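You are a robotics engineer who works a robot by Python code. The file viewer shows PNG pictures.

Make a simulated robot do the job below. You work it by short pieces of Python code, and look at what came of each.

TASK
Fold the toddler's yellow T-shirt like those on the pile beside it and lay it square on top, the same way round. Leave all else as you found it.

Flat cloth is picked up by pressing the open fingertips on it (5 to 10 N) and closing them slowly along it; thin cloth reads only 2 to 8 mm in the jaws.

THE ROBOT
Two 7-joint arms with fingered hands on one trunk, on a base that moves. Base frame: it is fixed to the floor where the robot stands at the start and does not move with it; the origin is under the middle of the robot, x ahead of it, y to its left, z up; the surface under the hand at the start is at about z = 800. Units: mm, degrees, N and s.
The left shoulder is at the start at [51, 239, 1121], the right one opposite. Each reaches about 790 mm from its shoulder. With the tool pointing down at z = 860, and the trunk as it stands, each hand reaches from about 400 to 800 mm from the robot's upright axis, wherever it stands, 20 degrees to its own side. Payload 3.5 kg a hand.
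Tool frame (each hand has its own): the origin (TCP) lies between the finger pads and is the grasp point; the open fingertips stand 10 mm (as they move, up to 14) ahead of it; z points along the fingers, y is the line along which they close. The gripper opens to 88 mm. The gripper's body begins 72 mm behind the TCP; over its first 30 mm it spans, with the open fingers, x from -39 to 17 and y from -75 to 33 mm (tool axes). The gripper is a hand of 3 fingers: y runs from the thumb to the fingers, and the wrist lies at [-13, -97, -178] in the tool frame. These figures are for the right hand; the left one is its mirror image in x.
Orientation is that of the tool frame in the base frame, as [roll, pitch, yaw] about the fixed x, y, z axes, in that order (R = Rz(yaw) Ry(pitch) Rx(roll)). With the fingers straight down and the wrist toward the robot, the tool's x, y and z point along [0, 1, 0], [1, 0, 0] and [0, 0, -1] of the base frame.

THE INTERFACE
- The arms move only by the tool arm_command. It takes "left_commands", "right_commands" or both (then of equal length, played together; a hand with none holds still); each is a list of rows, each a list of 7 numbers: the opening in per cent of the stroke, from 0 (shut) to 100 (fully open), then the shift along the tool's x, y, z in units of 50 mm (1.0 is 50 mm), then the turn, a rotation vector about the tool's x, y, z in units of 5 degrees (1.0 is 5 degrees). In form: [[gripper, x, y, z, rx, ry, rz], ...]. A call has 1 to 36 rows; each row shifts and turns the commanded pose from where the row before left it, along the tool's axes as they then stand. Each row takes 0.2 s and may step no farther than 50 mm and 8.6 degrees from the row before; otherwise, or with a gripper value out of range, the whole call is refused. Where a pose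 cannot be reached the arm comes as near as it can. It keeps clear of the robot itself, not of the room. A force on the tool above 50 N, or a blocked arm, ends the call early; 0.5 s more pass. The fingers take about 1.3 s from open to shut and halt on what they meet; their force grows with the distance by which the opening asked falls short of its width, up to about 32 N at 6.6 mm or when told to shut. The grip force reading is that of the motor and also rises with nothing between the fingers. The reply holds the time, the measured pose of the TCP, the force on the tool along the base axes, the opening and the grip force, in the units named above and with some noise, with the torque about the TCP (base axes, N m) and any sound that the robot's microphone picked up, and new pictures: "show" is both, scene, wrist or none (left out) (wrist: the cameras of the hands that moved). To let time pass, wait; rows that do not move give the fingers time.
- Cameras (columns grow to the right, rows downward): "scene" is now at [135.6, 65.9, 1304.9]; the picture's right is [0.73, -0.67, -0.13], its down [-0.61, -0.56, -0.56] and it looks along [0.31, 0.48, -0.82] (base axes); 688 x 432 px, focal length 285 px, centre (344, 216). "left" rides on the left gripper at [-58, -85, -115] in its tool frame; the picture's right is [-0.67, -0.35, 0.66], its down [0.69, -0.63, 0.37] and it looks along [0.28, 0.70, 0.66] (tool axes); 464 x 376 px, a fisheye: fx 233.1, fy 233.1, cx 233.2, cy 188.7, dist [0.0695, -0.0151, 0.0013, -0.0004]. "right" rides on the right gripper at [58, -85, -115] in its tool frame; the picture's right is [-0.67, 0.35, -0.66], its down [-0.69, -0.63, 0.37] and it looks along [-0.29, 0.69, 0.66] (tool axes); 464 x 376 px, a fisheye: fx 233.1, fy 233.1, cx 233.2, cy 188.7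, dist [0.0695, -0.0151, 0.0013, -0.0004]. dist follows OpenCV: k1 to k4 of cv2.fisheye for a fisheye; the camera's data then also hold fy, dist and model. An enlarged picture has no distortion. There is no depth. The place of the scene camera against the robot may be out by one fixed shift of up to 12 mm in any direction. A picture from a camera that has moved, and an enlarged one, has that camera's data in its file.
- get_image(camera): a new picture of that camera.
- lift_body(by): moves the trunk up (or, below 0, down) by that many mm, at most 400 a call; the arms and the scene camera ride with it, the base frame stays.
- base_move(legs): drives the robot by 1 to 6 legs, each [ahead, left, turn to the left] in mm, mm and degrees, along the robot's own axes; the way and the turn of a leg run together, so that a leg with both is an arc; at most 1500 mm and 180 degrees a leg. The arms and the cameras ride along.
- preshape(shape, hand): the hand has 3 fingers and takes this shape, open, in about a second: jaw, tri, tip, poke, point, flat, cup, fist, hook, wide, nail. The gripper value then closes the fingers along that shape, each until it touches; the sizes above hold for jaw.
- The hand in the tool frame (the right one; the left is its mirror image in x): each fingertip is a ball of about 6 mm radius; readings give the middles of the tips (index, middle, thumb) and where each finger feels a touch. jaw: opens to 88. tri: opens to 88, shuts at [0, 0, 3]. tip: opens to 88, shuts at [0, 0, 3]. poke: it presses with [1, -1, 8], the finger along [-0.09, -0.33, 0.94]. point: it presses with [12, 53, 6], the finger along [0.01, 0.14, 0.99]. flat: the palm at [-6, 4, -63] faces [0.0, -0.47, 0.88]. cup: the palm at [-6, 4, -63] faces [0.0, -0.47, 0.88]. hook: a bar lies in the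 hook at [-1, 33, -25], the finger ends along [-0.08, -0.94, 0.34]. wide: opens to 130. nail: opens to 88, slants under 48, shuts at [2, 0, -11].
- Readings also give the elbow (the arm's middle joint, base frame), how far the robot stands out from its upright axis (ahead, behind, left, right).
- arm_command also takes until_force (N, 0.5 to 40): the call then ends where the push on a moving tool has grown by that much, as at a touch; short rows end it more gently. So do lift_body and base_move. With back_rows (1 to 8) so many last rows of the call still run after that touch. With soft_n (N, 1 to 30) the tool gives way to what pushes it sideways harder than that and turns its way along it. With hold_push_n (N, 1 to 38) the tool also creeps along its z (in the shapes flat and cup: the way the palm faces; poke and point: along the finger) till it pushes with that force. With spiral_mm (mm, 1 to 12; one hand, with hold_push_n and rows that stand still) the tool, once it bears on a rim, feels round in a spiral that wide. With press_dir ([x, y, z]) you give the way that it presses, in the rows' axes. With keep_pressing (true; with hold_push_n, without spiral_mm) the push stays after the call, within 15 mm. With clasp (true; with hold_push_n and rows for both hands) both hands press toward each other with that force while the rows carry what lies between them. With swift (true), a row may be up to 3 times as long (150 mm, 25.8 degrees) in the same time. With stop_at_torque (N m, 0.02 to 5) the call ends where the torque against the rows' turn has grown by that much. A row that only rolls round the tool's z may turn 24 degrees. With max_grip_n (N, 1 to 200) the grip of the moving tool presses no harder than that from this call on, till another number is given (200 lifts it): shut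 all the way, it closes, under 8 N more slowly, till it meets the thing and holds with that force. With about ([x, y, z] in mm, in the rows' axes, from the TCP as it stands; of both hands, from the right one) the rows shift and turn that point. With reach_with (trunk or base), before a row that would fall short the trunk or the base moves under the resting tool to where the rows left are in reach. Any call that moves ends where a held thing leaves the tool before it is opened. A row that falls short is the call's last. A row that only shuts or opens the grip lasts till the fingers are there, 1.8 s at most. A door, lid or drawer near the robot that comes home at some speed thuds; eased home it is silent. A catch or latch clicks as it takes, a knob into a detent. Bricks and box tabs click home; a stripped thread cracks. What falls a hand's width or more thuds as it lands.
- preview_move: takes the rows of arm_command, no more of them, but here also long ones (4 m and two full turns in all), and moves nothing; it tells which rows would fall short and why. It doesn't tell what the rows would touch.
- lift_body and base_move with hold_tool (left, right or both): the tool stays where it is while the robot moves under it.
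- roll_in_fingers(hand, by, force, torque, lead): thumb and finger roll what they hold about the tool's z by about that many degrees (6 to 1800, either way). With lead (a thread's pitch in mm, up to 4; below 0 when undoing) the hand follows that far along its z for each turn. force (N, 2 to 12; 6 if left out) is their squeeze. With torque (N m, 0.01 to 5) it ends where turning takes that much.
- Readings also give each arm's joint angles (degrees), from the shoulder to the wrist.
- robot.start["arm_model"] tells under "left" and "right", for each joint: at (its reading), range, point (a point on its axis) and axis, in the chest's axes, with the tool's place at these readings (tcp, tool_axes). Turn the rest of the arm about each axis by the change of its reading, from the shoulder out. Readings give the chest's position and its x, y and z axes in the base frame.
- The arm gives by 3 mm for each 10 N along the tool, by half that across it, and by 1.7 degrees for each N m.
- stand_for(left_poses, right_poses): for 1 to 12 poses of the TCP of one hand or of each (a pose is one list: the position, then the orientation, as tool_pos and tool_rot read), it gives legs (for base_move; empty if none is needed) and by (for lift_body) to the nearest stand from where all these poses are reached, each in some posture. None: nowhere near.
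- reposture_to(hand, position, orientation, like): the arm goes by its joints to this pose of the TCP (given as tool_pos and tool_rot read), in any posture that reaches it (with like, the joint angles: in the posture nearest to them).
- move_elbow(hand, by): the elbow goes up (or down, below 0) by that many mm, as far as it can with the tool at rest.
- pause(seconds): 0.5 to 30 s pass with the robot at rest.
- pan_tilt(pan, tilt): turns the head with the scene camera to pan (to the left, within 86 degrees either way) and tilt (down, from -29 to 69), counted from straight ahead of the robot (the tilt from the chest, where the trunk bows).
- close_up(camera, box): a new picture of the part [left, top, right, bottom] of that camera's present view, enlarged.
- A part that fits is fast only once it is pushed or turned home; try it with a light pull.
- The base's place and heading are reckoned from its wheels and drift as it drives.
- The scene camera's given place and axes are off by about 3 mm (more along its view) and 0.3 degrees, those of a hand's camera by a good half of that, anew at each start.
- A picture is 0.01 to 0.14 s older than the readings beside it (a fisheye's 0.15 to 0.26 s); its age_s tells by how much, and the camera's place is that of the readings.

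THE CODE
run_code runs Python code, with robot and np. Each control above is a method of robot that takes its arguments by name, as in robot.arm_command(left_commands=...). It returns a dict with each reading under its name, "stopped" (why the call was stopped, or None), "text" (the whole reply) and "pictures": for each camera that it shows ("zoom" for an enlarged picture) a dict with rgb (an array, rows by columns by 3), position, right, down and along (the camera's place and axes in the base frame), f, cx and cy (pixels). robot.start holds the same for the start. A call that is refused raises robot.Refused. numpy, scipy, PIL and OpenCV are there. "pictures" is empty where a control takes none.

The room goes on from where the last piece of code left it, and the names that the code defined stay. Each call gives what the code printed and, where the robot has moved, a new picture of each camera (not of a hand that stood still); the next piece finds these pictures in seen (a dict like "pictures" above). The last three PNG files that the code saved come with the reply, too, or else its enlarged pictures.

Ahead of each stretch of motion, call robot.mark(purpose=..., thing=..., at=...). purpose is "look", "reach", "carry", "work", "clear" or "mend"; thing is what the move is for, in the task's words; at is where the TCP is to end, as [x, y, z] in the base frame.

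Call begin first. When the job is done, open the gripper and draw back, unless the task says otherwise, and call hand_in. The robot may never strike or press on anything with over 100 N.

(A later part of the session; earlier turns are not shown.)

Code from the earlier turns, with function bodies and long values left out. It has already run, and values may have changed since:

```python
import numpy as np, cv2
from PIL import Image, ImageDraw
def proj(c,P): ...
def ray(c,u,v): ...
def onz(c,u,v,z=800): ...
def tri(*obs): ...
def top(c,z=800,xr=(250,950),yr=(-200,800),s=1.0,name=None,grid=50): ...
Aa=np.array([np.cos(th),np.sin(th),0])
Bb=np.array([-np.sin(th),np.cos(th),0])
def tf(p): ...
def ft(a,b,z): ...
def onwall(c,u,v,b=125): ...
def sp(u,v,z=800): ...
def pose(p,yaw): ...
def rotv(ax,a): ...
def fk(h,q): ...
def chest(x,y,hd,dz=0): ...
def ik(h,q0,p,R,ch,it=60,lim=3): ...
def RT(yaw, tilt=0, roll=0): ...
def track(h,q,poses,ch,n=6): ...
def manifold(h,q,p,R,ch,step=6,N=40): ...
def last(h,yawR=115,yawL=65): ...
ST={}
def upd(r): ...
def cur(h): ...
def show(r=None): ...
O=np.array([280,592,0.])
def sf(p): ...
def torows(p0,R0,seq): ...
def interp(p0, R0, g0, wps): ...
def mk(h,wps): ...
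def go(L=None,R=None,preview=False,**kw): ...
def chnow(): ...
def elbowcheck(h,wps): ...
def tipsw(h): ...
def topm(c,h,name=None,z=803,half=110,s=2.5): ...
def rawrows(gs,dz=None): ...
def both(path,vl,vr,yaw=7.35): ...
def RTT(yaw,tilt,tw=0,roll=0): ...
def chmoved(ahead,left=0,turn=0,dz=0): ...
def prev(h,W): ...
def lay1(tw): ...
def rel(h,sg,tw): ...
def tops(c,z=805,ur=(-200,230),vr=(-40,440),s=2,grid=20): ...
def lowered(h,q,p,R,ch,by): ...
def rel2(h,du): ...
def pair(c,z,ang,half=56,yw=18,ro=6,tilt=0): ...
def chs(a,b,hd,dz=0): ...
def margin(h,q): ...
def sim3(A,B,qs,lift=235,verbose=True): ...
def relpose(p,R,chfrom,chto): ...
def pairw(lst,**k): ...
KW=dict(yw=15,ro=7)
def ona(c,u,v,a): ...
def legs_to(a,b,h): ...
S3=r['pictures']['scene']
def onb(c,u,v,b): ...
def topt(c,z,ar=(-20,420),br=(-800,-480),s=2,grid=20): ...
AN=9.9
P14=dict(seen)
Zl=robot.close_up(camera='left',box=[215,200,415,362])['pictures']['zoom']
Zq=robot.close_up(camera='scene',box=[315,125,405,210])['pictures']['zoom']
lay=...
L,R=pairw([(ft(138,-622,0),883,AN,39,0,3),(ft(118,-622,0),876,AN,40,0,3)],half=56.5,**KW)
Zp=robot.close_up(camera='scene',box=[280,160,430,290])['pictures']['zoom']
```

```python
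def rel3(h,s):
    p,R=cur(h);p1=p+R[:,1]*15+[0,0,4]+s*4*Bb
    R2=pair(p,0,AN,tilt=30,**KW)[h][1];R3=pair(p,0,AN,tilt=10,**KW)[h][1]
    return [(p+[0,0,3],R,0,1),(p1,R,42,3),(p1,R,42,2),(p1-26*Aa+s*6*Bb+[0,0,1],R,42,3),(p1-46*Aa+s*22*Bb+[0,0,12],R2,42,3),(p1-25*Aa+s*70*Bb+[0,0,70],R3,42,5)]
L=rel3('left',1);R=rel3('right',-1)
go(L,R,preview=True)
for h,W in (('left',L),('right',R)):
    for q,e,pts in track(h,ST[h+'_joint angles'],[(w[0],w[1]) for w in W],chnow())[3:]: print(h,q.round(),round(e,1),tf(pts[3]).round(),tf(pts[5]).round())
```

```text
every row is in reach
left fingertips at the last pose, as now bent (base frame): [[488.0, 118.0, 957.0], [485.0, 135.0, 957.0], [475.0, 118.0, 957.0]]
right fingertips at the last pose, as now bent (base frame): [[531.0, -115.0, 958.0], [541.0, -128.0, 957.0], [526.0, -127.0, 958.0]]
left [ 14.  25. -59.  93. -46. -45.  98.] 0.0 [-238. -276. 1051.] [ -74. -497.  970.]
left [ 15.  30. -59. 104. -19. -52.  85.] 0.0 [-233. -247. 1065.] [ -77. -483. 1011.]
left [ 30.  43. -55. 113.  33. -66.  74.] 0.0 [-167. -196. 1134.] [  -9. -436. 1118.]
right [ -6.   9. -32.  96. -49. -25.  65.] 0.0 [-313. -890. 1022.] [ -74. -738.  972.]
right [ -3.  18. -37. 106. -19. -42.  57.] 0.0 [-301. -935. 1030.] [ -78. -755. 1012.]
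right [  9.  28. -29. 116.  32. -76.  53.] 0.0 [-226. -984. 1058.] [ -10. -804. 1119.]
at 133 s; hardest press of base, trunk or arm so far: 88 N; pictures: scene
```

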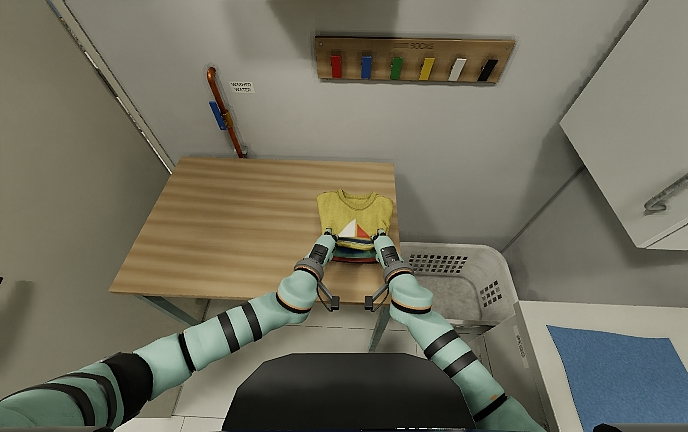

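```python
robot.mark(purpose='clear',thing='yellow T-shirt on the pile',at=L[-1][0].round().tolist())
r=go(L,R)
Zp=robot.close_up(camera='scene',box=[285,175,425,280])['pictures']['zoom']
Image.fromarray(Zp['rgb']).save('a.png');Image.fromarray(topt(Zp,878,ar=(40,380))).save('b.png')
```

```text
t 137.1 stopped None base [84.6, -78.7, 13.2] chest [58.1, -81.4, 1323.2]
left [479.8, 124.2, 959.5] [170.7, 4.4, 84.3] F [-0.1, 0.4, -0.2] w 38.7 g 0.2 elbow(tf) [-165. -197. 1131.] q [29.5, 42.5, -54.3, 113.0, 32.6, -67.4, 74.0]
right [527.3, -122.6, 962.3] [170.0, -4.3, 115.7] F [1.4, 0.3, -0.4] w 36.7 g 0.1 elbow(tf) [-231. -986. 1058.] q [8.1, 28.3, -28.1, 117.4, 31.7, -75.7, 52.7]
at 137 s; hardest press of base, trunk or arm so far: 88 N; pictures: scene, right, left, a.png, b.png
```

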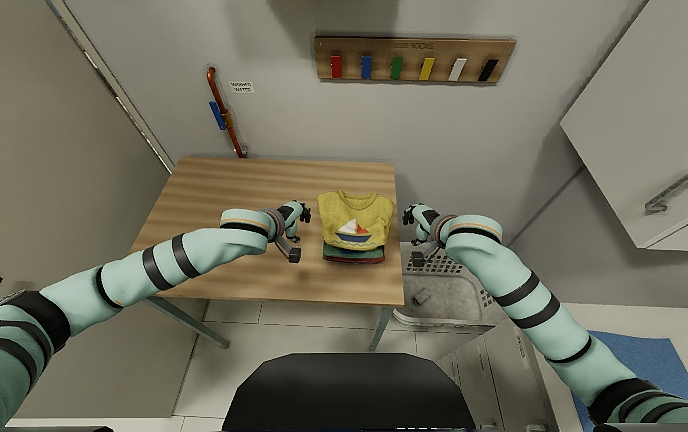

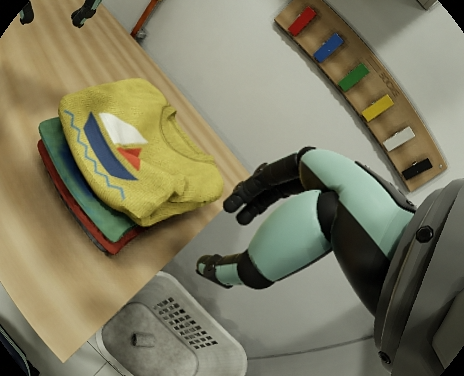

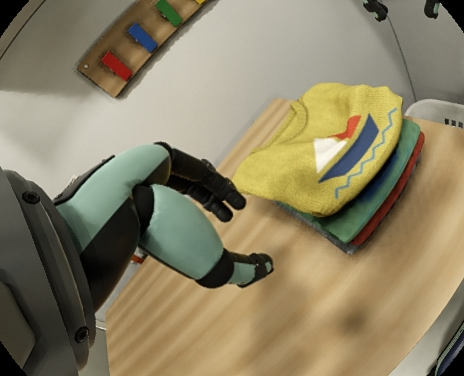

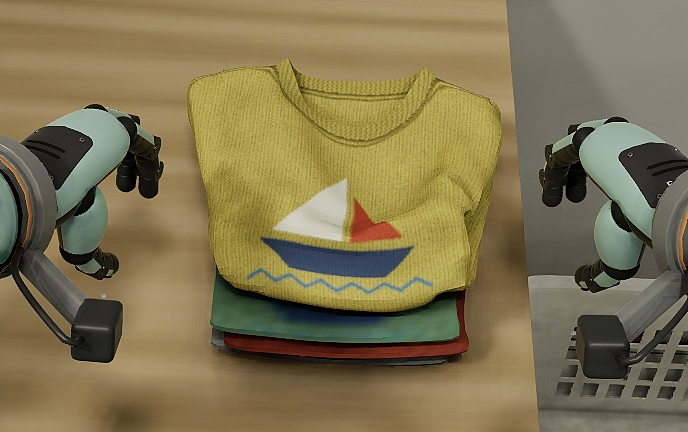

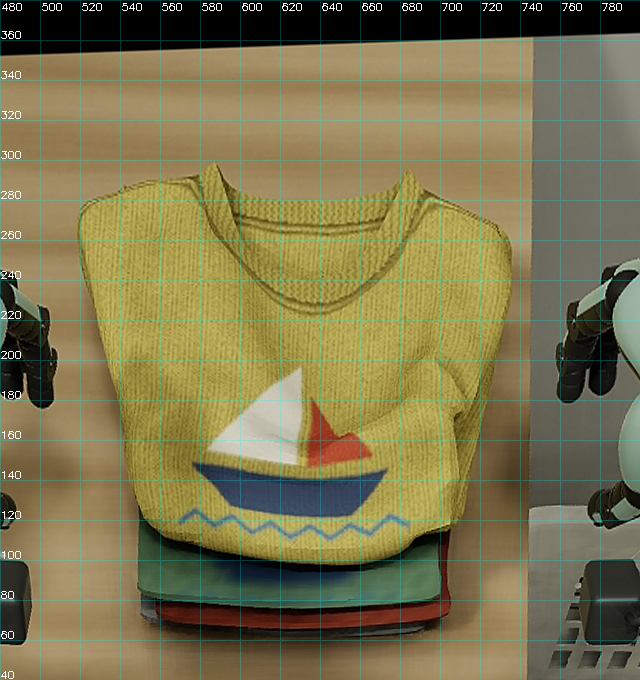

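```python
P15=dict(seen)
Zl=robot.close_up(camera='left',box=[225,70,435,262])['pictures']['zoom']
Zr=robot.close_up(camera='right',box=[25,65,235,262])['pictures']['zoom']
Image.fromarray(cv2.resize(Zl['rgb'],None,fx=2,fy=2,interpolation=cv2.INTER_CUBIC)).save('a.png');Image.fromarray(cv2.resize(Zr['rgb'],None,fx=2,fy=2,interpolation=cv2.INTER_CUBIC)).save('b.png')
for n,o in dict(mast=[(Zp,346,179),(P15['right'],149,141)],sailL=[(Zp,275,226),(P15['right'],98,111),(P15['left'],318,173)],hullL=[(Zp,260,237),(P15['right'],90,111),(P15['left'],317,183)],hullR=[(Zp,415,247),(P15['right'],137,181),(P15['left'],369,113)],waveL=[(Zp,248,276),(P15['right'],66,111),(P15['left'],337,199)],waveR=[(Zp,433,287),(P15['right'],121,202),(P15['left'],395,107)],greenL=[(Zp,212,325),(P15['right'],39,127),(P15['left'],347,242)],greenR=[(Zp,458,337),(P15['right'],113,242),(P15['left'],419,125)]).items():
    p,e=tri(*o);print(n,tf(p).round(),np.round(e,1))
```

```text
mast [ 190. -630.  887.] [0.3 0.3]
sailL [ 146. -582.  895.] [4.1 2.1 3.2]
hullL [ 142. -573.  889.] [3.1 1.3 2.2]
hullR [ 139. -670.  888.] [3.1 2.1 1.3]
waveL [ 114. -568.  889.] [2.8 2.2 2.8]
waveR [ 109. -681.  891.] [2.6 2.4 2. ]
greenL [ 100. -545.  849.] [2.2 0.9 2. ]
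greenR [  98. -700.  848.] [2.6 1.9 1.1]
at 137 s; hardest press of base, trunk or arm so far: 88 N; pictures: a.png, b.png
```

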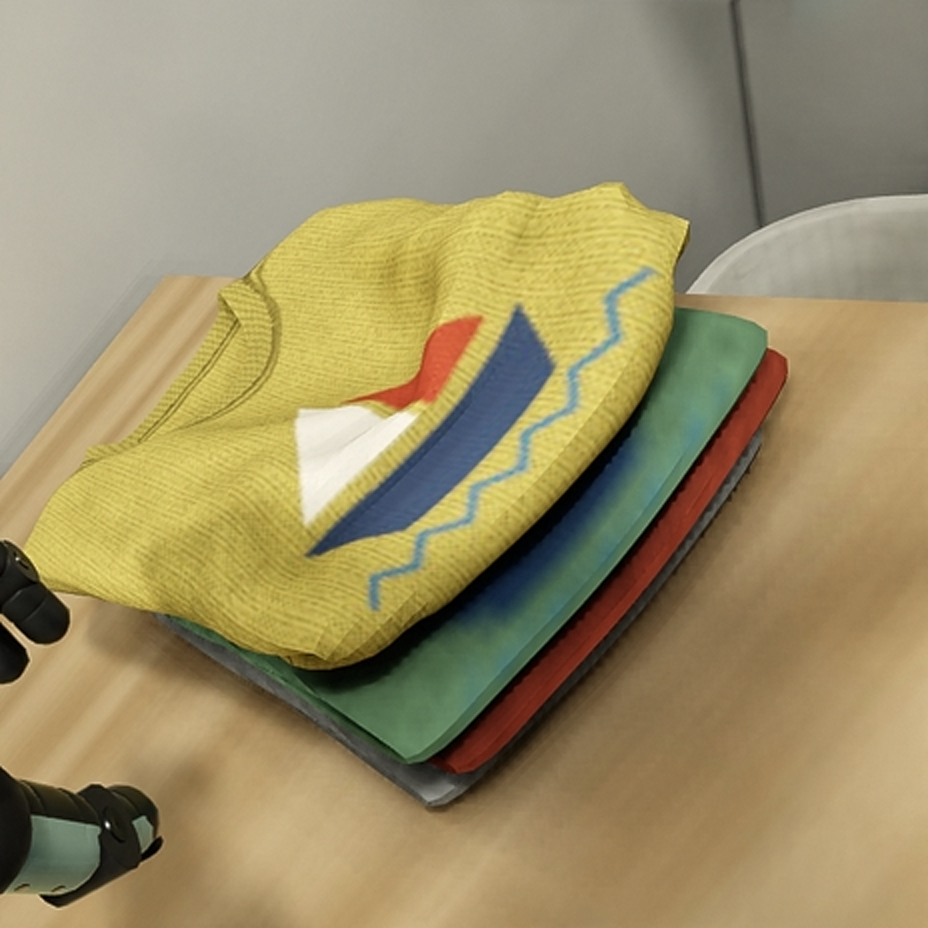

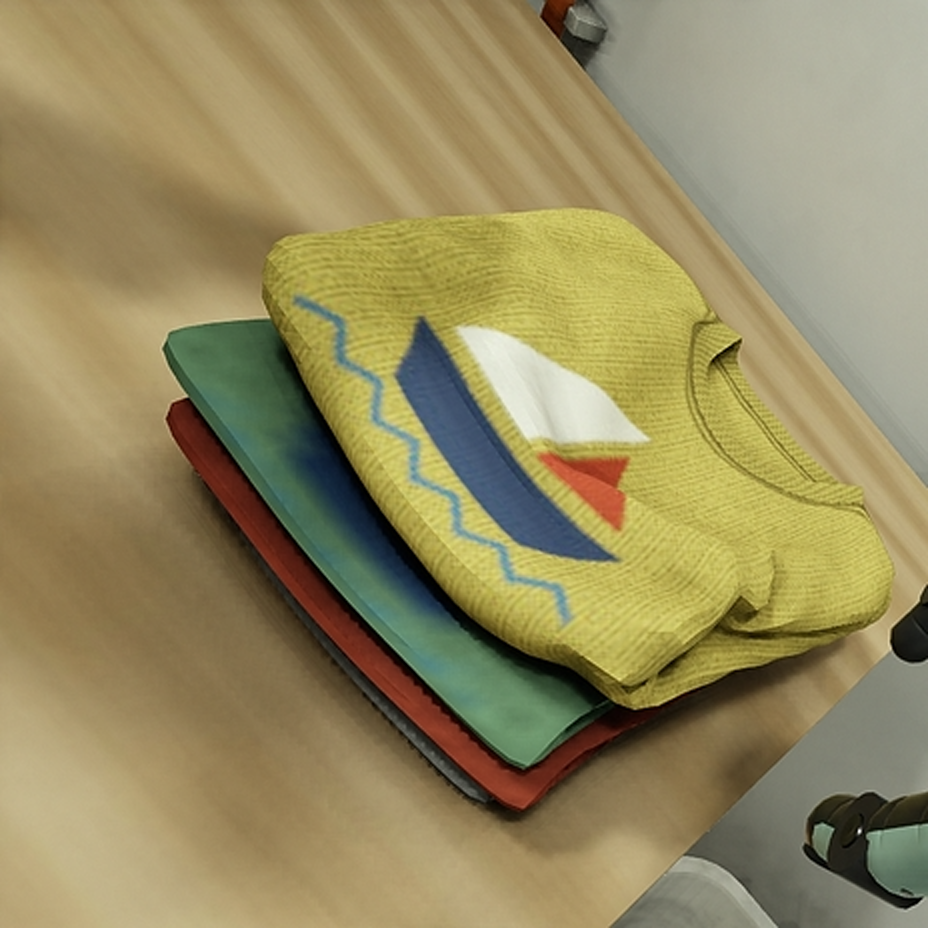

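```python
p,e=tri((P15['scene'],640,248),(S3,420,197));print('wall cabinet corner',tf(p).round(),e)
p,e=tri((P15['scene'],560,122),(S3,321,143));print('wall cabinet far corner',tf(p).round(),e)
print('counter corner',[tf(onz(P15['scene'],518,302,z)).round() for z in (800,850,900)])
p,e=tri((Zp,500,115),(Zr,445,292));print('right shoulder',tf(p).round(),e)
p,e=tri((Zp,190,85),(Zl,15,268));print('left shoulder',tf(p).round(),e)
p,e=tri((Zp,290,60),(Zr,370,170));print('collar tip L',tf(p).round(),e)
p,e=tri((Zp,424,67),(Zr,431,243),(Zl,112,146));print('collar tip R',tf(p).round(),e)
def flatpose(h,a,b,z,yaw=80,tilt=24,tip=np.array([0,90,-16.])):
    s=1 if h=='left' else -1
    R=RT(AN-s*yaw,tilt);t=tip*np.array([-s,1,1]);return ft(a,b,z)-R@t,R
x,y,hd=ST['robot x, y, heading']
for dz in (0,50):
  ch=chest(x,y,hd,dz)
  for yaw in (70,85):
    for h,b0,b1 in (('left',-495,-570),('right',-760,-685)):
        q,e,pts=ik(h,ST[h+'_joint angles'],*cur(h),ch)
        o=track(h,q,[flatpose(h,245,b0,875,yaw),flatpose(h,245,b1,872,yaw),flatpose(h,305,b1,872,yaw)],ch,n=10)
        print(dz,yaw,h,q.round(),tf(pts[3]).round())
        for q,e,pts in o:print('     ',q.round(),round(e),round(margin(h,q)),tf(pts[3]).round(),tf(pts[4]).round(),tf(pts[5]).round())
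```

```text
wall cabinet corner [  -41. -1025.  1168.] [6.263355615756339, 6.263355615756259]
wall cabinet far corner [ 180. -976. 1212.] [6.865693942999738, 6.8656939429998065]
counter corner [array([    7., -1046.,   800.]), array([  -10., -1016.,   850.]), array([ -28., -986.,  900.])]
right shoulder [ 242. -730.  890.] [2.690900411312349, 2.6909004113122954]
left shoulder [ 252. -526.  901.] [3.0495334327851014, 3.0495334327849863]
collar tip L [ 298. -588.  876.] [1.2189791779552557, 1.2189791779553878]
collar tip R [ 298. -683.  873.] [1.9425022771657587, 2.440894137815655, 2.779809435845787]
0 70 left [  51.   51.  -33.  141.   77. -111.   95.] [ -60. -185.  992.]
      [ 39.  44. -21.  82. 122. -73. -44.] 0 42 [ -97. -197.  936.] [  -2. -206.  927.] [ 181. -267.  947.]
      [ 42.  38. -27.  85. 111. -65. -38.] 0 53 [ -81. -226.  924.] [  11. -252.  917.] [ 181. -342.  944.]
      [ 52.  32. -26.  65. 116. -70. -46.] 0 48 [ -36. -265.  943.] [  58. -277.  930.] [ 241. -342.  944.]
0 70 right [  36.   13.   -6.  141.   89. -161.   93.] [ -78. -895.  864.]
      [  33.   15.   22.   88.  104. -115.  -27.] 0 38 [ -96. -923.  859.] [  -3. -946.  869.] [ 171. -985.  947.]
      [  33.    6.   18.   92.   94. -110.  -26.] 0 29 [ -99. -876.  850.] [  -4. -888.  862.] [ 171. -910.  944.]
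      [  44.    8.   20.   74.   90. -106.  -34.] 0 31 [ -48. -874.  883.] [  47. -885.  884.] [ 231. -910.  944.]
0 85 left [  51.   51.  -33.  141.   77. -111.   95.] [ -60. -185.  992.]
      [ 51.  38. -22.  60. 135. -96. -53.] 0 29 [ -44. -234.  957.] [  51. -228.  940.] [ 242. -258.  947.]
      [ 52.  32. -25.  65. 127. -87. -50.] 0 37 [ -36. -262.  944.] [  58. -272.  930.] [ 242. -333.  944.]
      [ 68.  24. -24.  30. 131. -94. -63.] 0 28 [  20. -325.  997.] [ 110. -315.  966.] [ 302. -333.  944.]
0 85 right [  36.   13.   -6.  141.   89. -161.   93.] [ -78. -895.  864.]
      [  44.   18.   23.   68.  115. -131.  -32.] 0 33 [ -43. -927.  897.] [  50. -952.  894.] [ 231. -996.  947.]
      [  44.   10.   21.   74.  105. -125.  -32.] 0 33 [ -47. -881.  885.] [  48. -894.  885.] [ 232. -921.  944.]
      [  57.   13.   24.   49.   97. -117.  -46.] 0 36 [   7. -880.  941.] [ 101. -892.  922.] [ 292. -921.  944.]
50 70 left [  45.   51.  -39.  139.   63. -102.   90.] [ -84. -178. 1021.]
      [ 42.  47. -36.  75. 132. -61. -60.] 0 32 [ -90. -189. 1001.] [   1. -198.  973.] [ 181. -267.  947.]
      [ 45.  42. -42.  79. 122. -51. -53.] 0 42 [ -72. -215.  992.] [  16. -241.  965.] [ 181. -342.  944.]
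      [ 54.  34. -40.  57. 129. -60. -61.] 0 35 [ -29. -263. 1002.] [  61. -273.  972.] [ 241. -342.  944.]
50 70 right [  23.  -11.   -0.  141.   50. -137.   44.] [-165. -788.  882.]
      [  30.   15.   20.   81.  102. -107.  -39.] 0 38 [-107. -927.  904.] [ -14. -949.  899.] [ 171. -985.  947.]
      [  30.    7.   15.   85.   92. -101.  -37.] 0 30 [-111. -884.  895.] [ -16. -893.  891.] [ 171. -910.  944.]
      [ 42.  10.  17.  67.  89. -97. -45.] 0 33 [ -55. -881.  929.] [  40. -891.  914.] [ 231. -910.  944.]
50 85 left [  45.   51.  -39.  139.   63. -102.   90.] [ -84. -178. 1021.]
      [ 53.  39. -36.  50. 144. -88. -67.] 0 20 [ -36. -238. 1013.] [  53. -228.  981.] [ 242. -258.  947.]
      [ 54.  34. -39.  56. 136. -78. -64.] 0 28 [ -30. -263. 1002.] [  61. -270.  972.] [ 242. -333.  944.]
      [ 71.  22. -44.  17. 149. -89. -77.] 8 15 [  33. -368. 1063.] [ 112. -341. 1017.] [ 293. -335.  946.]
50 85 right [  23.  -11.   -0.  141.   50. -137.   44.] [-165. -788.  882.]
      [  42.   19.   21.   60.  110. -122.  -45.] 0 42 [ -48. -930.  944.] [  43. -954.  926.] [ 232. -996.  947.]
      [  42.   11.   18.   66.  102. -115.  -44.] 0 34 [ -53. -889.  930.] [  40. -900.  915.] [ 232. -921.  944.]
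      [  58.   15.   20.   36.   95. -107.  -61.] 0 34 [  11. -887.  997.] [  99. -898.  960.] [ 292. -921.  944.]
at 137 s; hardest press of base, trunk or arm so far: 88 N; pictures: none, as the robot has not moved
```

```python
for bw in (-1450,-1520):
    w=onb(S3,462,165,bw);c=tf(onz(S3,420,197,w[2])).round();f=tf(onz(S3,321,143,w[2])).round();print('wall',w,'near front corner',c,'far',f)
def chz(dz):
    cp,cR=chnow();k=-dz/200;x,y,hd=ST['robot x, y, heading'];Rz=rotv([0,0,1],np.radians(hd))
    return cp+Rz@np.array([48*k,0,0])+[0,0,dz],Rz@rotv([0,1,0],np.radians(9.2*k))@Rz.T@cR
D=125
for h,b0,b1 in (('left',-490,-570),('right',-765,-685)):
    o=track(h,ST[h+'_joint angles'],[flatpose(h,245,b0,880+D,60)],chnow(),n=10);q,e,pts=o[0];print(h,'up',q.round(),round(e),tf(pts[3]).round(),tf(pts[5]).round())
    for s in (0.25,.5,.75,1): q,e,pts=ik(h,q,*flatpose(h,245,b0,880+D*(1-s),60),chz(-D*s))
    print('   down',q.round(),round(e),tf(pts[3]).round(),tf(pts[4]).round(),tf(pts[5]).round())
    for q,e,pts in track(h,q,[flatpose(h,245,b1,874,60),flatpose(h,320,b1,874,60)],chz(-D),n=10):print('     ',q.round(),round(e),round(margin(h,q)),tf(pts[3]).round(),tf(pts[4]).round(),tf(pts[5]).round())
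```

```text
wall [   30. -1450.  1000.] near front corner [   41. -1222.  1000.] far [  450. -1224.  1000.]
wall [   50. -1520.   955.] near front corner [   63. -1273.   955.] far [  506. -1275.   955.]
left up [  74.   46. -121.   65.   33.   42.   33.] 0 [ -46. -227. 1288.] [ 143. -276. 1077.]
   down [  79.   54. -117.   77.   36.   35.   28.] 0 [ -30. -200. 1169.] [  38. -210. 1102.] [ 143. -276.  952.]
      [  77.   47. -109.   79.   44.   22.   26.] 0 38 [ -16. -227. 1148.] [  49. -255. 1083.] [ 143. -356.  946.]
      [  81.   33. -121.   52.   36.   40.   41.] 0 26 [  13. -297. 1139.] [  92. -303. 1084.] [ 218. -356.  946.]
right up [ 29.  47. -35.  73. 125. -47. -59.] 0 [ -136. -1045.  1147.] [ 133. -974. 1077.]
   down [ 28.  52. -33.  83. 123. -43. -57.] 0 [ -130. -1065.  1022.] [  -41. -1052.   989.] [ 133. -974.  952.]
      [ 34.  47. -43.  86. 108. -32. -45.] 0 56 [ -104. -1041.  1015.] [  -20. -1008.   982.] [ 133. -894.  946.]
      [ 44.  37. -39.  63. 119. -44. -56.] 0 45 [ -55. -985. 1015.] [  33. -971.  981.] [ 208. -894.  946.]
at 137 s; hardest press of base, trunk or arm so far: 88 N; pictures: none, as the robot has not moved
```

```python
robot.mark(purpose='reach',thing='overhanging shoulders of the yellow T-shirt',at=flatpose('left',245,-490,880,60)[0].round().tolist())
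upd(robot.preshape(shape='flat',hand='left'));r=upd(robot.preshape(shape='flat',hand='right'))
G={'left':100,'right':100}
print(ST['left_fingertips'],ST['right_fingertips'],ST['left_width'],ST['right_width'])
```

```text
[[-10.0, 80.6, -20.8], [8.6, 89.1, -16.3], [-34.5, 47.2, -40.3]] [[8.5, 77.3, -16.9], [-9.5, 86.8, -13.9], [39.3, 44.1, -37.9]] 80.4 80.9
at 139 s; hardest press of base, trunk or arm so far: 88 N; pictures: scene, right, left
```

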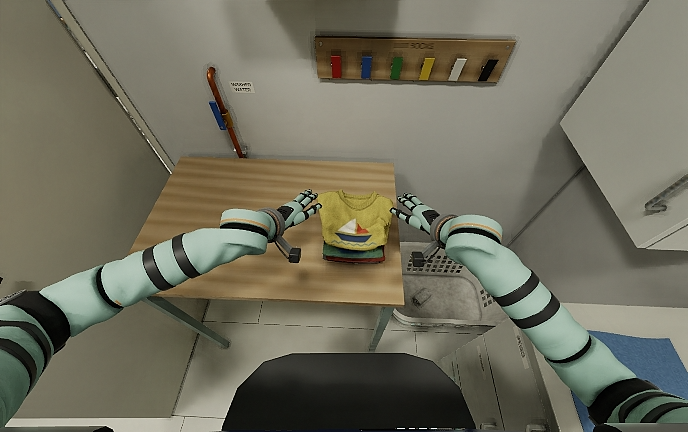

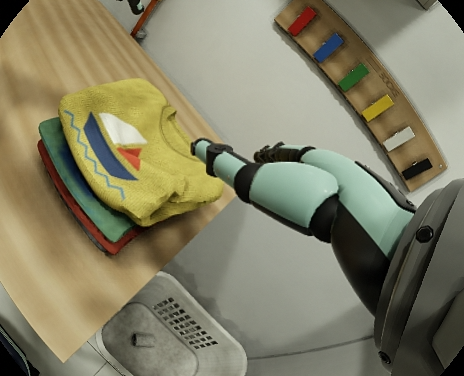

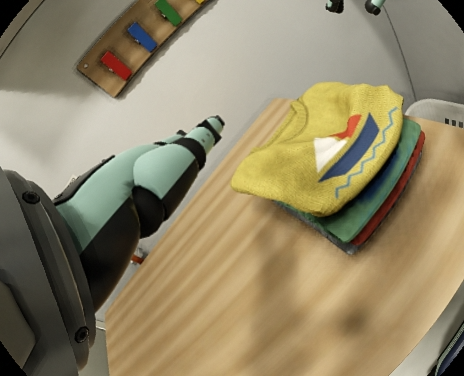

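```python
def fp(h,a,b,z,yaw=62,tilt=25):
    s=1 if h=='left' else -1
    t=(np.array(ST[h+'_fingertips'][0])+np.array(ST[h+'_fingertips'][1]))/2
    R=RT(AN-s*yaw,tilt);return ft(a,b,z)-R@t,R
D=125
L=[(*fp('left',243,-482,882+D),100,10)];R=[(*fp('right',238,-772,882+D),100,10)]
go(L,R,preview=True);elbowcheck('left',L);elbowcheck('right',R)
r=go(L,R)
print([tf(t).round() for t in tipsw('left')],[tf(t).round() for t in tipsw('right')])
```

```text
every row is in reach
left fingertips at the last pose, as now bent (base frame): [[601.0, 165.0, 1007.0], [623.0, 168.0, 1006.0], [559.0, 180.0, 1010.0]]
right fingertips at the last pose, as now bent (base frame): [[655.0, -119.0, 1004.0], [676.0, -116.0, 1005.0], [614.0, -147.0, 1010.0]]
left max elbow b -165.0 forearm b -207.0 min z 1145.0 1122.0 err 0.1 end q [  74.   45. -121.   61.   29.   47.   34.] [ -44. -231. 1282.]
right max elbow b -1002.0 forearm b -951.0 min z 1069.0 1068.0 err 0.1 end q [ 28.  46. -33.  72. 128. -51. -61.] [ -136. -1043.  1145.]
t 141.6 stopped None base [84.6, -78.7, 13.2] chest [58.7, -81.9, 1324.0]
left [569.6, 221.3, 953.5] [155.0, 0.2, 37.9] F [0.2, 0.5, 0.4] w 80.4 g 0.2 elbow(tf) [ -46. -229. 1283.] q [74.1, 45.8, -120.6, 63.0, 29.9, 45.8, 33.1]
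right [643.2, -182.6, 957.1] [155.1, 0.0, 162.2] F [-0.2, -0.1, 0.2] w 0.1 g 0.1 elbow(tf) [ -135. -1040.  1141.] q [28.3, 45.9, -32.9, 72.0, 127.7, -51.5, -61.2]
[array([ 233., -481., 1006.]), array([ 253., -481., 1007.]), array([ 193., -458., 1010.])] [array([ 228., -769., 1011.]), array([ 250., -770., 1009.]), array([ 189., -791., 1012.])]
at 142 s; hardest press of base, trunk or arm so far: 88 N; pictures: scene, right, left
```

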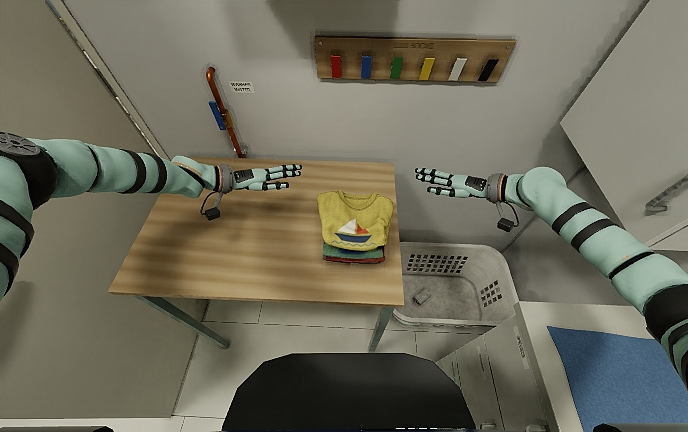

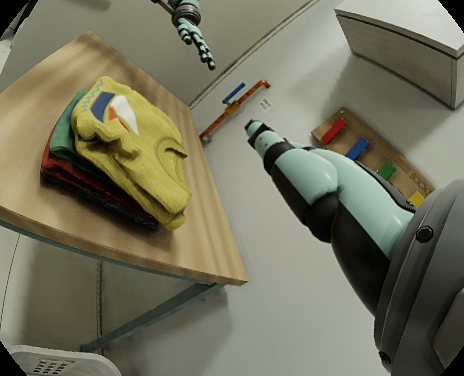

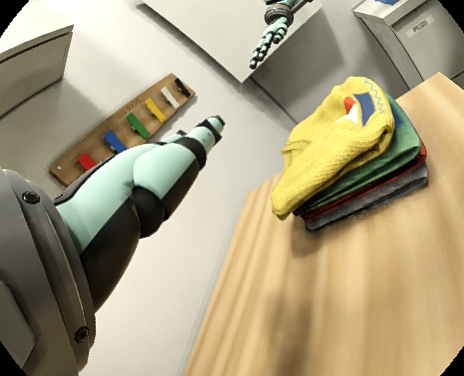

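```python
def upright(c,target,fov=45,W=700,Hh=420):
    p=np.array(c['position']);al=np.array(target)-p;al/=np.linalg.norm(al);ri=np.cross(al,[0,0,1]);ri/=np.linalg.norm(ri);do=np.cross(al,ri)
    f=W/2/np.tan(np.radians(fov/2));X,Y=np.meshgrid((np.arange(W)+.5-W/2)/f,(np.arange(Hh)+.5-Hh/2)/f)
    uv=proj(c,p+500*(al+X[...,None]*ri+Y[...,None]*do)).astype(np.float32)
    return dict(rgb=cv2.remap(c['rgb'],uv[...,0]-.5,uv[...,1]-.5,cv2.INTER_CUBIC),position=p,right=ri,down=do,along=al,f=f,cx=W/2,cy=Hh/2)
def zoomat(h,target,half=110):
    c=robot.get_image(camera=h)['pictures'][h];u,v=proj(c,np.array(target));Hh,W=c['rgb'].shape[:2]
    box=[int(max(0,u-half)),int(max(0,v-half)),int(min(W,u+half)),int(min(Hh,v+half))]
    return robot.close_up(camera=h,box=box)['pictures']['zoom']
TL=ft(200,-560,865);TR=ft(200,-690,865)
UL1=upright(zoomat('left',TL,100),TL,fov=50);UR1=upright(zoomat('right',TR,100),TR,fov=50)
r=upd(robot.lift_body(by=-D));show()
print([tf(t).round() for t in tipsw('left')],[tf(t).round() for t in tipsw('right')])
UL2=upright(zoomat('left',TL,120),TL,fov=58);UR2=upright(zoomat('right',TR,120),TR,fov=58)
Image.fromarray(np.vstack([UL1['rgb'],UL2['rgb']])).save('a.png');Image.fromarray(np.vstack([UR1['rgb'],UR2['rgb']])).save('b.png')
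```

```text
t 143.7 stopped None base [84.6, -78.7, 13.2] chest [83.2, -75.6, 1194.3]
left [570.9, 220.9, 830.6] [155.2, 0.1, 37.9] F [0.0, -0.6, 0.0] w 80.4 g 0.0 elbow(tf) [ -55. -185. 1134.] q [67.5, 55.8, -97.5, 73.6, 5.4, 34.0, 49.6]
right [643.1, -181.5, 832.1] [155.1, 0.0, 162.2] F [-0.1, 0.4, 0.6] w 0.1 g 0.0 elbow(tf) [ -147. -1031.   983.] q [23.2, 40.9, -16.2, 80.6, 114.2, -60.6, -50.5]
[array([ 234., -481.,  883.]), array([ 255., -482.,  884.]), array([ 194., -459.,  887.])] [array([ 228., -768.,  886.]), array([ 250., -769.,  884.]), array([ 189., -790.,  887.])]
at 144 s; hardest press of base, trunk or arm so far: 88 N; pictures: scene, right, left, a.png, b.png
```

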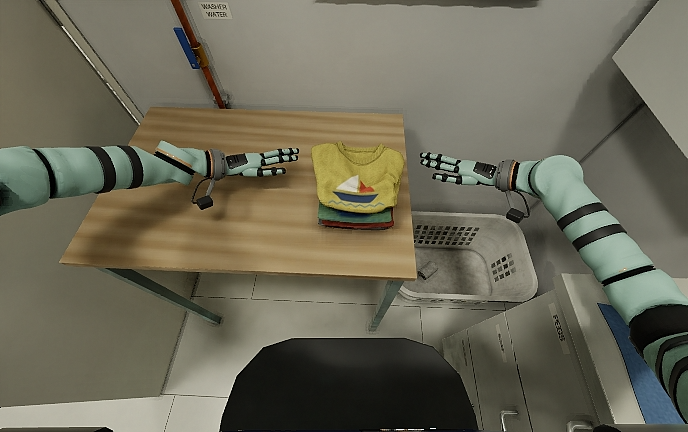

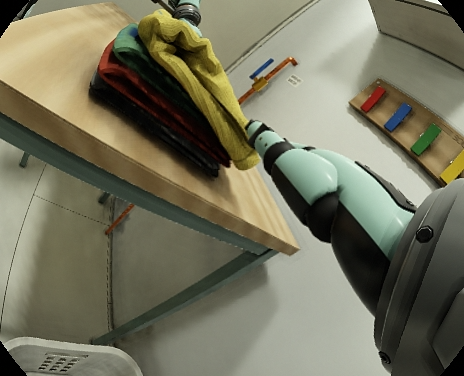

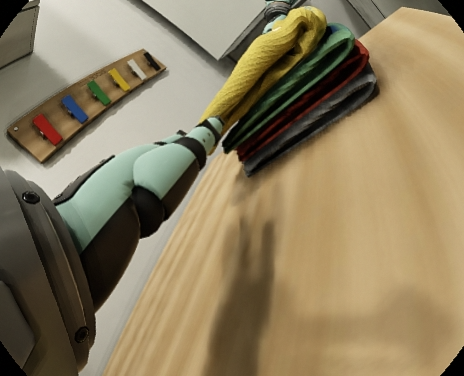

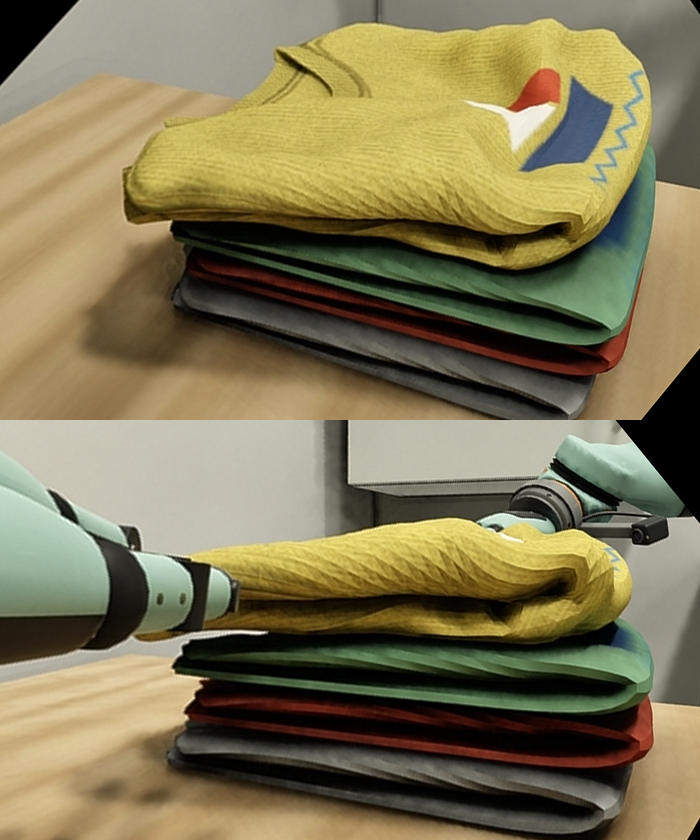

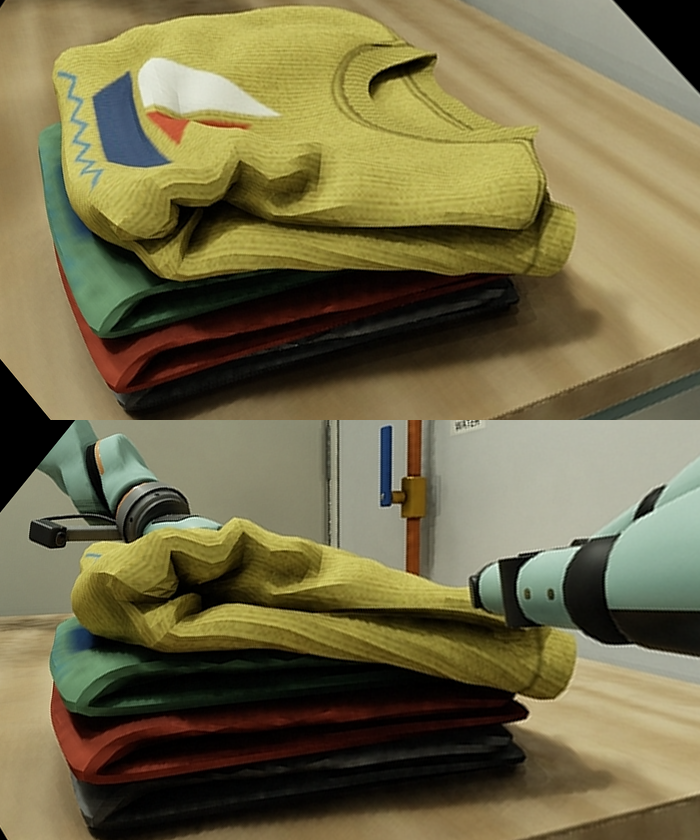

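```python
P16=dict(seen)
Zp2=robot.close_up(camera='scene',box=[275,125,445,240])['pictures']['zoom']
Image.fromarray(topt(Zp2,875,ar=(40,380))).save('a.png')
def sideplane(c,p0,p1,zr=(820,920),s=4,name=None):
    # view on the vertical plane through p0,p1 (a,b)
    p0=np.array(p0,float);p1=np.array(p1,float);As=np.arange(80,320,1/s);Zs_=np.arange(zr[1],zr[0],-1/s)
    Zz,A_=np.meshgrid(Zs_,As,indexing='ij');B_=p0[1]+(A_-p0[0])*(p1[1]-p0[1])/(p1[0]-p0[0])
    Pw=O+A_[...,None]*Aa+B_[...,None]*Bb+Zz[...,None]*np.array([0,0,1.])
    uv=proj(c,Pw).astype(np.float32);im=np.ascontiguousarray(cv2.remap(c['rgb'],uv[...,0]-.5,uv[...,1]-.5,cv2.INTER_CUBIC));ov=im.copy()
    for z in range(zr[0],zr[1]+1,10): cv2.line(ov,(0,int((zr[1]-z)*s)),(im.shape[1],int((zr[1]-z)*s)),(0,255,255),1)
    for a in range(80,321,20): cv2.line(ov,(int((a-80)*s),0),(int((a-80)*s),im.shape[0]),(0,255,255),1)
    im=cv2.addWeighted(im,.75,ov,.25,0)
    for z in range(zr[0],zr[1]+1,10): cv2.putText(im,str(z),(0,int((zr[1]-z)*s)-2),0,.35,(255,0,0),1)
    for a in range(80,321,20): cv2.putText(im,str(a),(int((a-80)*s)+1,10),0,.35,(255,0,0),1)
    return im
Image.fromarray(np.vstack([sideplane(c,(120,-546),(265,-520)) for c in (UL1,UL2)])).save('b.png')
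Image.fromarray(np.vstack([sideplane(c,(120,-710),(265,-737)) for c in (UR1,UR2)])).save('c.png')
for n,o in dict(hemR=[(UR1,572,245),(UR2,573,250)],hemRlow=[(UR1,556,276),(UR2,556,279)],hemL=[(UL1,130,220),(UL2,141,220)],nearR=[(UR1,163,277),(UR2,160,230)]).items():
    p,e=tri(*o);print(n,tf(p).round(),np.round(e,1))
```

```text
hemR [ 280. -729.  849.] [0.4 0.4]
hemRlow [ 270. -732.  839.] [1.4 1.4]
hemL [ 277. -527.  861.] [2.2 2.2]
nearR [ 125. -700.  864.] [1. 1.]
at 144 s; hardest press of base, trunk or arm so far: 88 N; pictures: a.png, b.png, c.png
```

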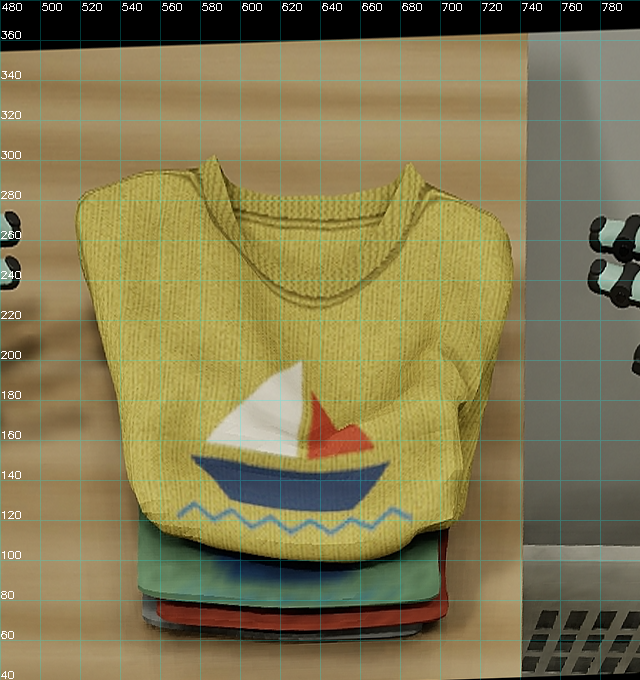

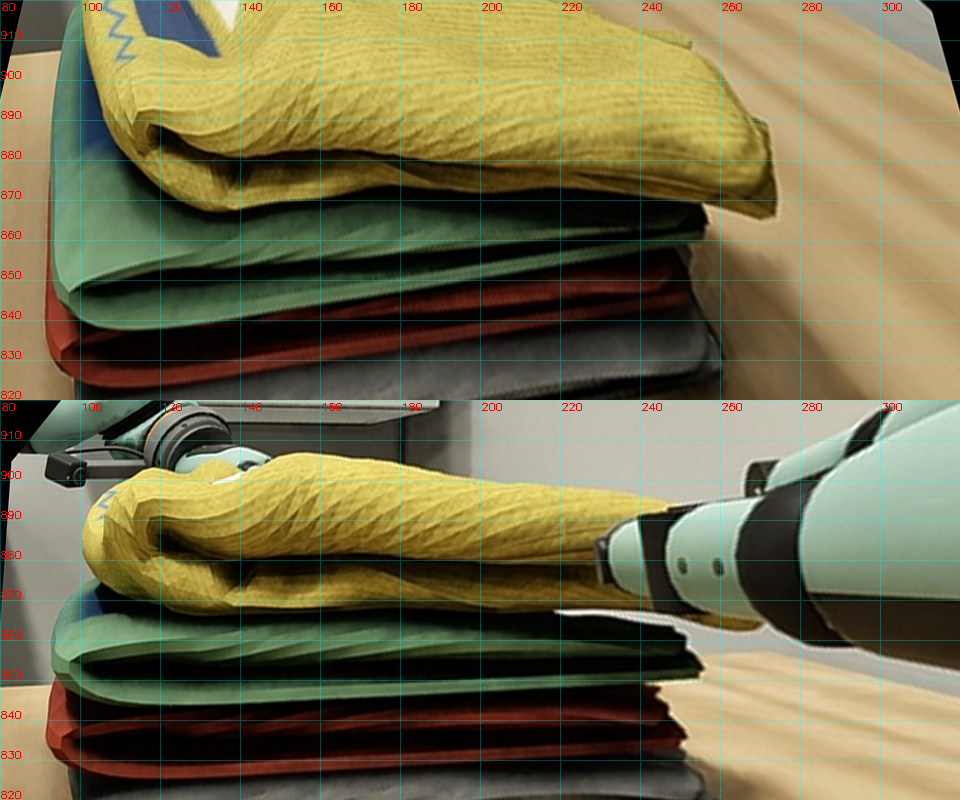

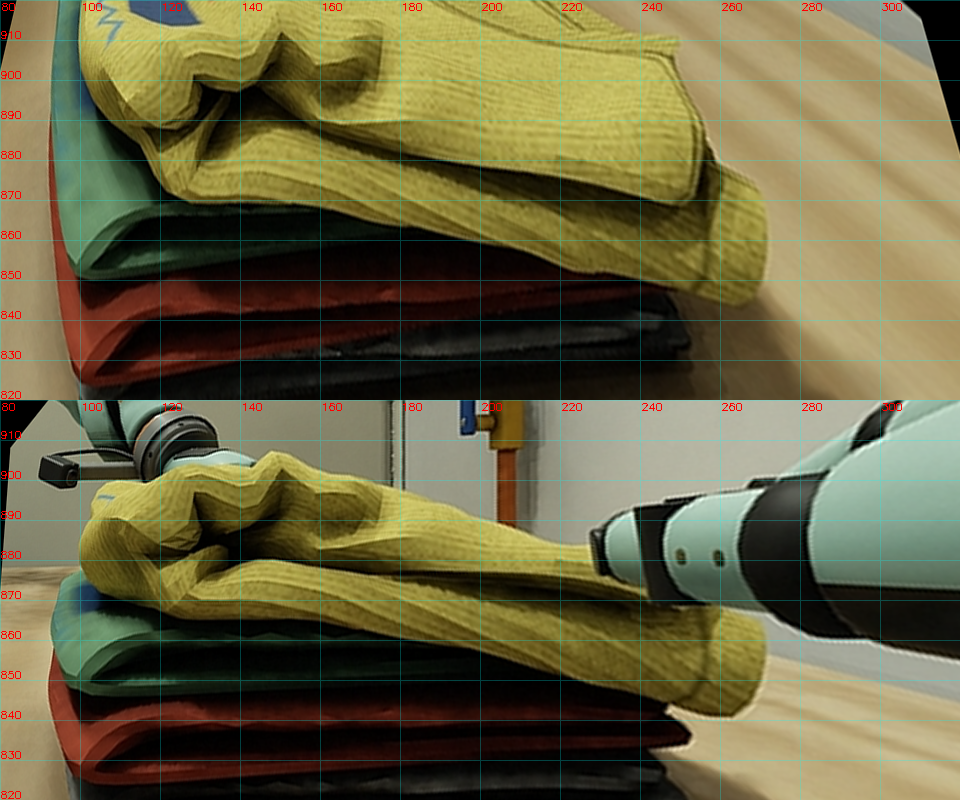

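```python
L=[(*fp('left',246,-505,880),100,3),(*fp('left',246,-535,879),100,4),(*fp('left',246,-566,879),100,4)]
R=[(*fp('right',242,-745,858),100,3),(*fp('right',242,-718,876),100,4),(*fp('right',242,-688,877),100,4)]
go(L,R,preview=True);elbowcheck('left',L);elbowcheck('right',R)
robot.mark(purpose='work',thing='tuck in the overhanging shoulders of the yellow T-shirt',at=L[-1][0].round().tolist())
r=go(L,R,until_force=4)
print([tf(t).round() for t in tipsw('left')],[tf(t).round() for t in tipsw('right')])
def look3():
    global Zp2,UL,UR
    Zp2=robot.close_up(camera='scene',box=[275,125,445,240])['pictures']['zoom']
    UL=upright(zoomat('left',TL,150),TL,fov=75);UR=upright(zoomat('right',TR,150),TR,fov=75)
    Image.fromarray(topt(Zp2,880,ar=(40,380))).save('a.png');Image.fromarray(np.vstack([UL['rgb'],UR['rgb']])).save('b.png')
look3()
```

```text
every row is in reach
left fingertips at the last pose, as now bent (base frame): [[620.0, 82.0, 878.0], [640.0, 86.0, 878.0], [577.0, 97.0, 881.0]]
right fingertips at the last pose, as now bent (base frame): [[641.0, -39.0, 876.0], [662.0, -36.0, 875.0], [606.0, -68.0, 878.0]]
left max elbow b -188.0 forearm b -200.0 min z 1118.0 1062.0 err 0.0 end q [ 68.  47. -96.  75.   9.  22.  53.] [ -33. -219. 1118.]
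right max elbow b -999.0 forearm b -977.0 min z 964.0 938.0 err 0.1 end q [ 27.  34. -23.  83. 101. -52. -43.] [-128. -999.  964.]
t 148.2 stopped None base [84.6, -78.7, 13.2] chest [83.6, -75.5, 1194.3]
left [590.6, 138.3, 823.6] [155.1, -0.2, 37.9] F [-0.3, 0.0, 0.8] w 80.4 g 0.1 elbow(tf) [ -34. -215. 1120.] q [68.0, 47.3, -95.1, 75.9, 9.3, 21.1, 52.8]
right [630.4, -102.5, 823.4] [155.3, -0.2, 161.7] F [-0.6, 0.2, 0.8] w 0.1 g 0.0 elbow(tf) [ -133. -1000.   966.] q [25.9, 34.6, -22.8, 83.6, 100.7, -52.3, -42.8]
[array([ 237., -566.,  876.]), array([ 258., -567.,  877.]), array([ 197., -544.,  880.])] [array([ 232., -688.,  877.]), array([ 254., -689.,  875.]), array([ 193., -710.,  879.])]
at 148 s; hardest press of base, trunk or arm so far: 88 N; pictures: scene, right, left, a.png, b.png
```

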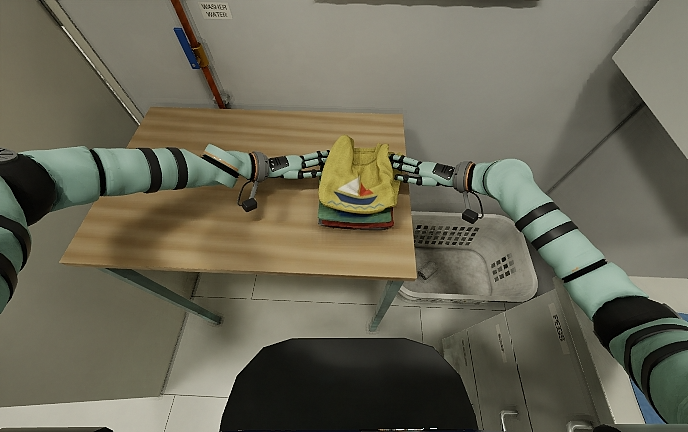

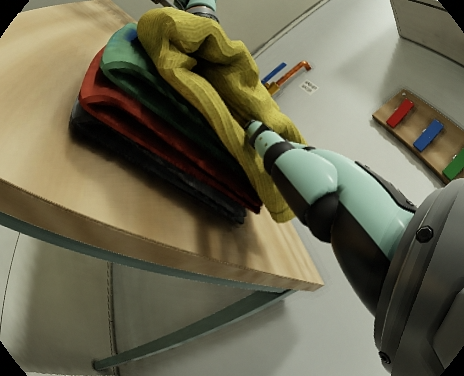

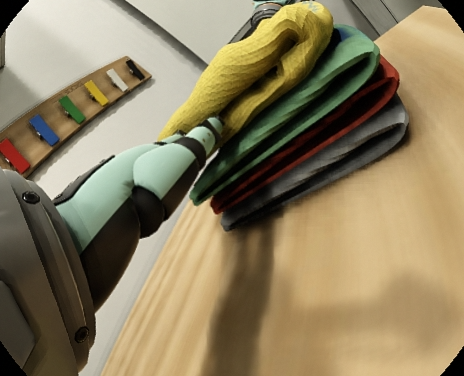

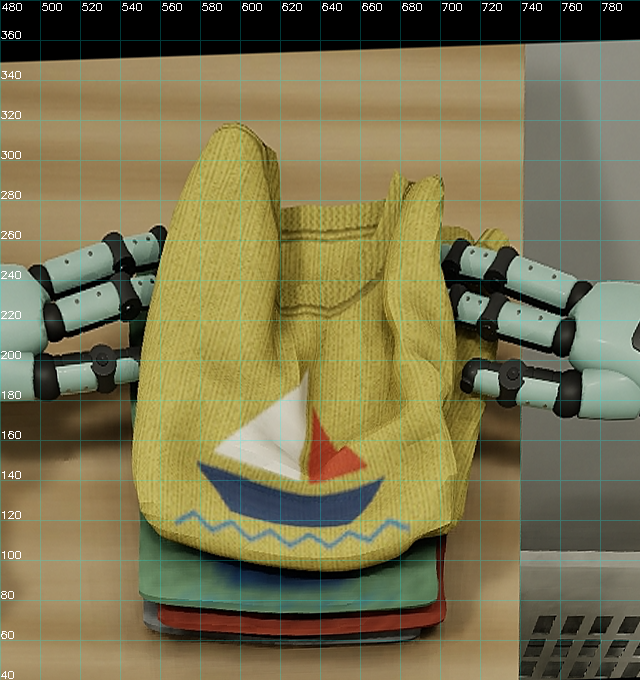

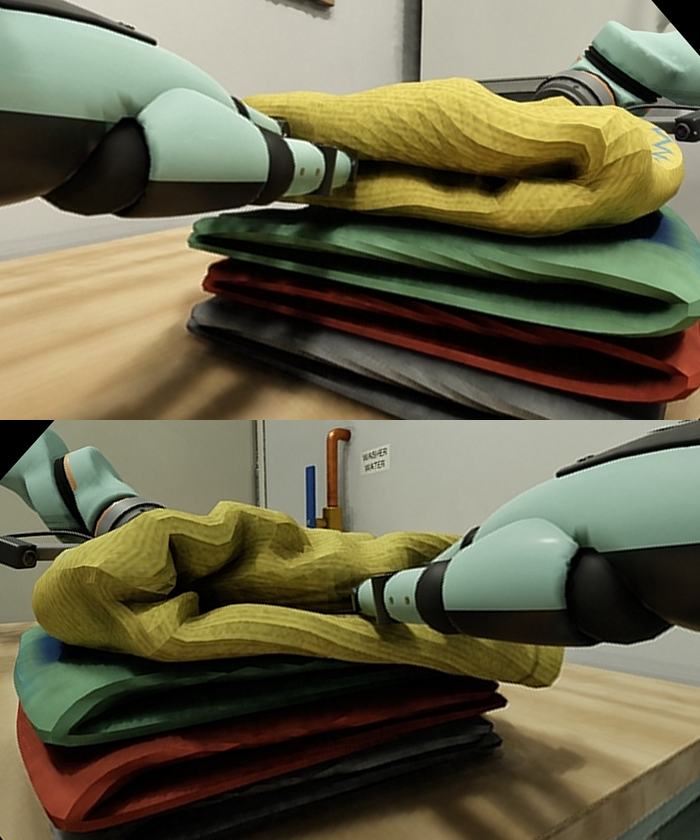

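```python
L=[(*fp('left',246,-535,880),100,5),(*fp('left',246,-500,880),100,4)]
R=[(*fp('right',242,-716,882),100,5),(*fp('right',242,-755,882),100,4)]
r=go(L,R)
upd(robot.pause(seconds=0.5))
look3()
```

```text
t 150.7 stopped None base [84.6, -78.7, 13.2] chest [83.5, -75.6, 1194.3]
left [572.9, 203.8, 825.2] [154.6, 0.1, 37.9] F [0.7, -0.6, -0.6] w 80.4 g 0.0 elbow(tf) [ -52. -188. 1125.] q [66.5, 54.2, -95.9, 74.3, 5.8, 31.4, 49.7]
right [642.4, -168.3, 828.8] [155.0, 0.2, 161.7] F [-0.1, -1.1, 0.0] w 0.1 g 0.1 elbow(tf) [ -145. -1025.   981.] q [23.5, 39.5, -17.2, 81.0, 111.5, -58.4, -49.9]
at 151 s; hardest press of base, trunk or arm so far: 88 N; pictures: scene, right, left, a.png, b.png
```

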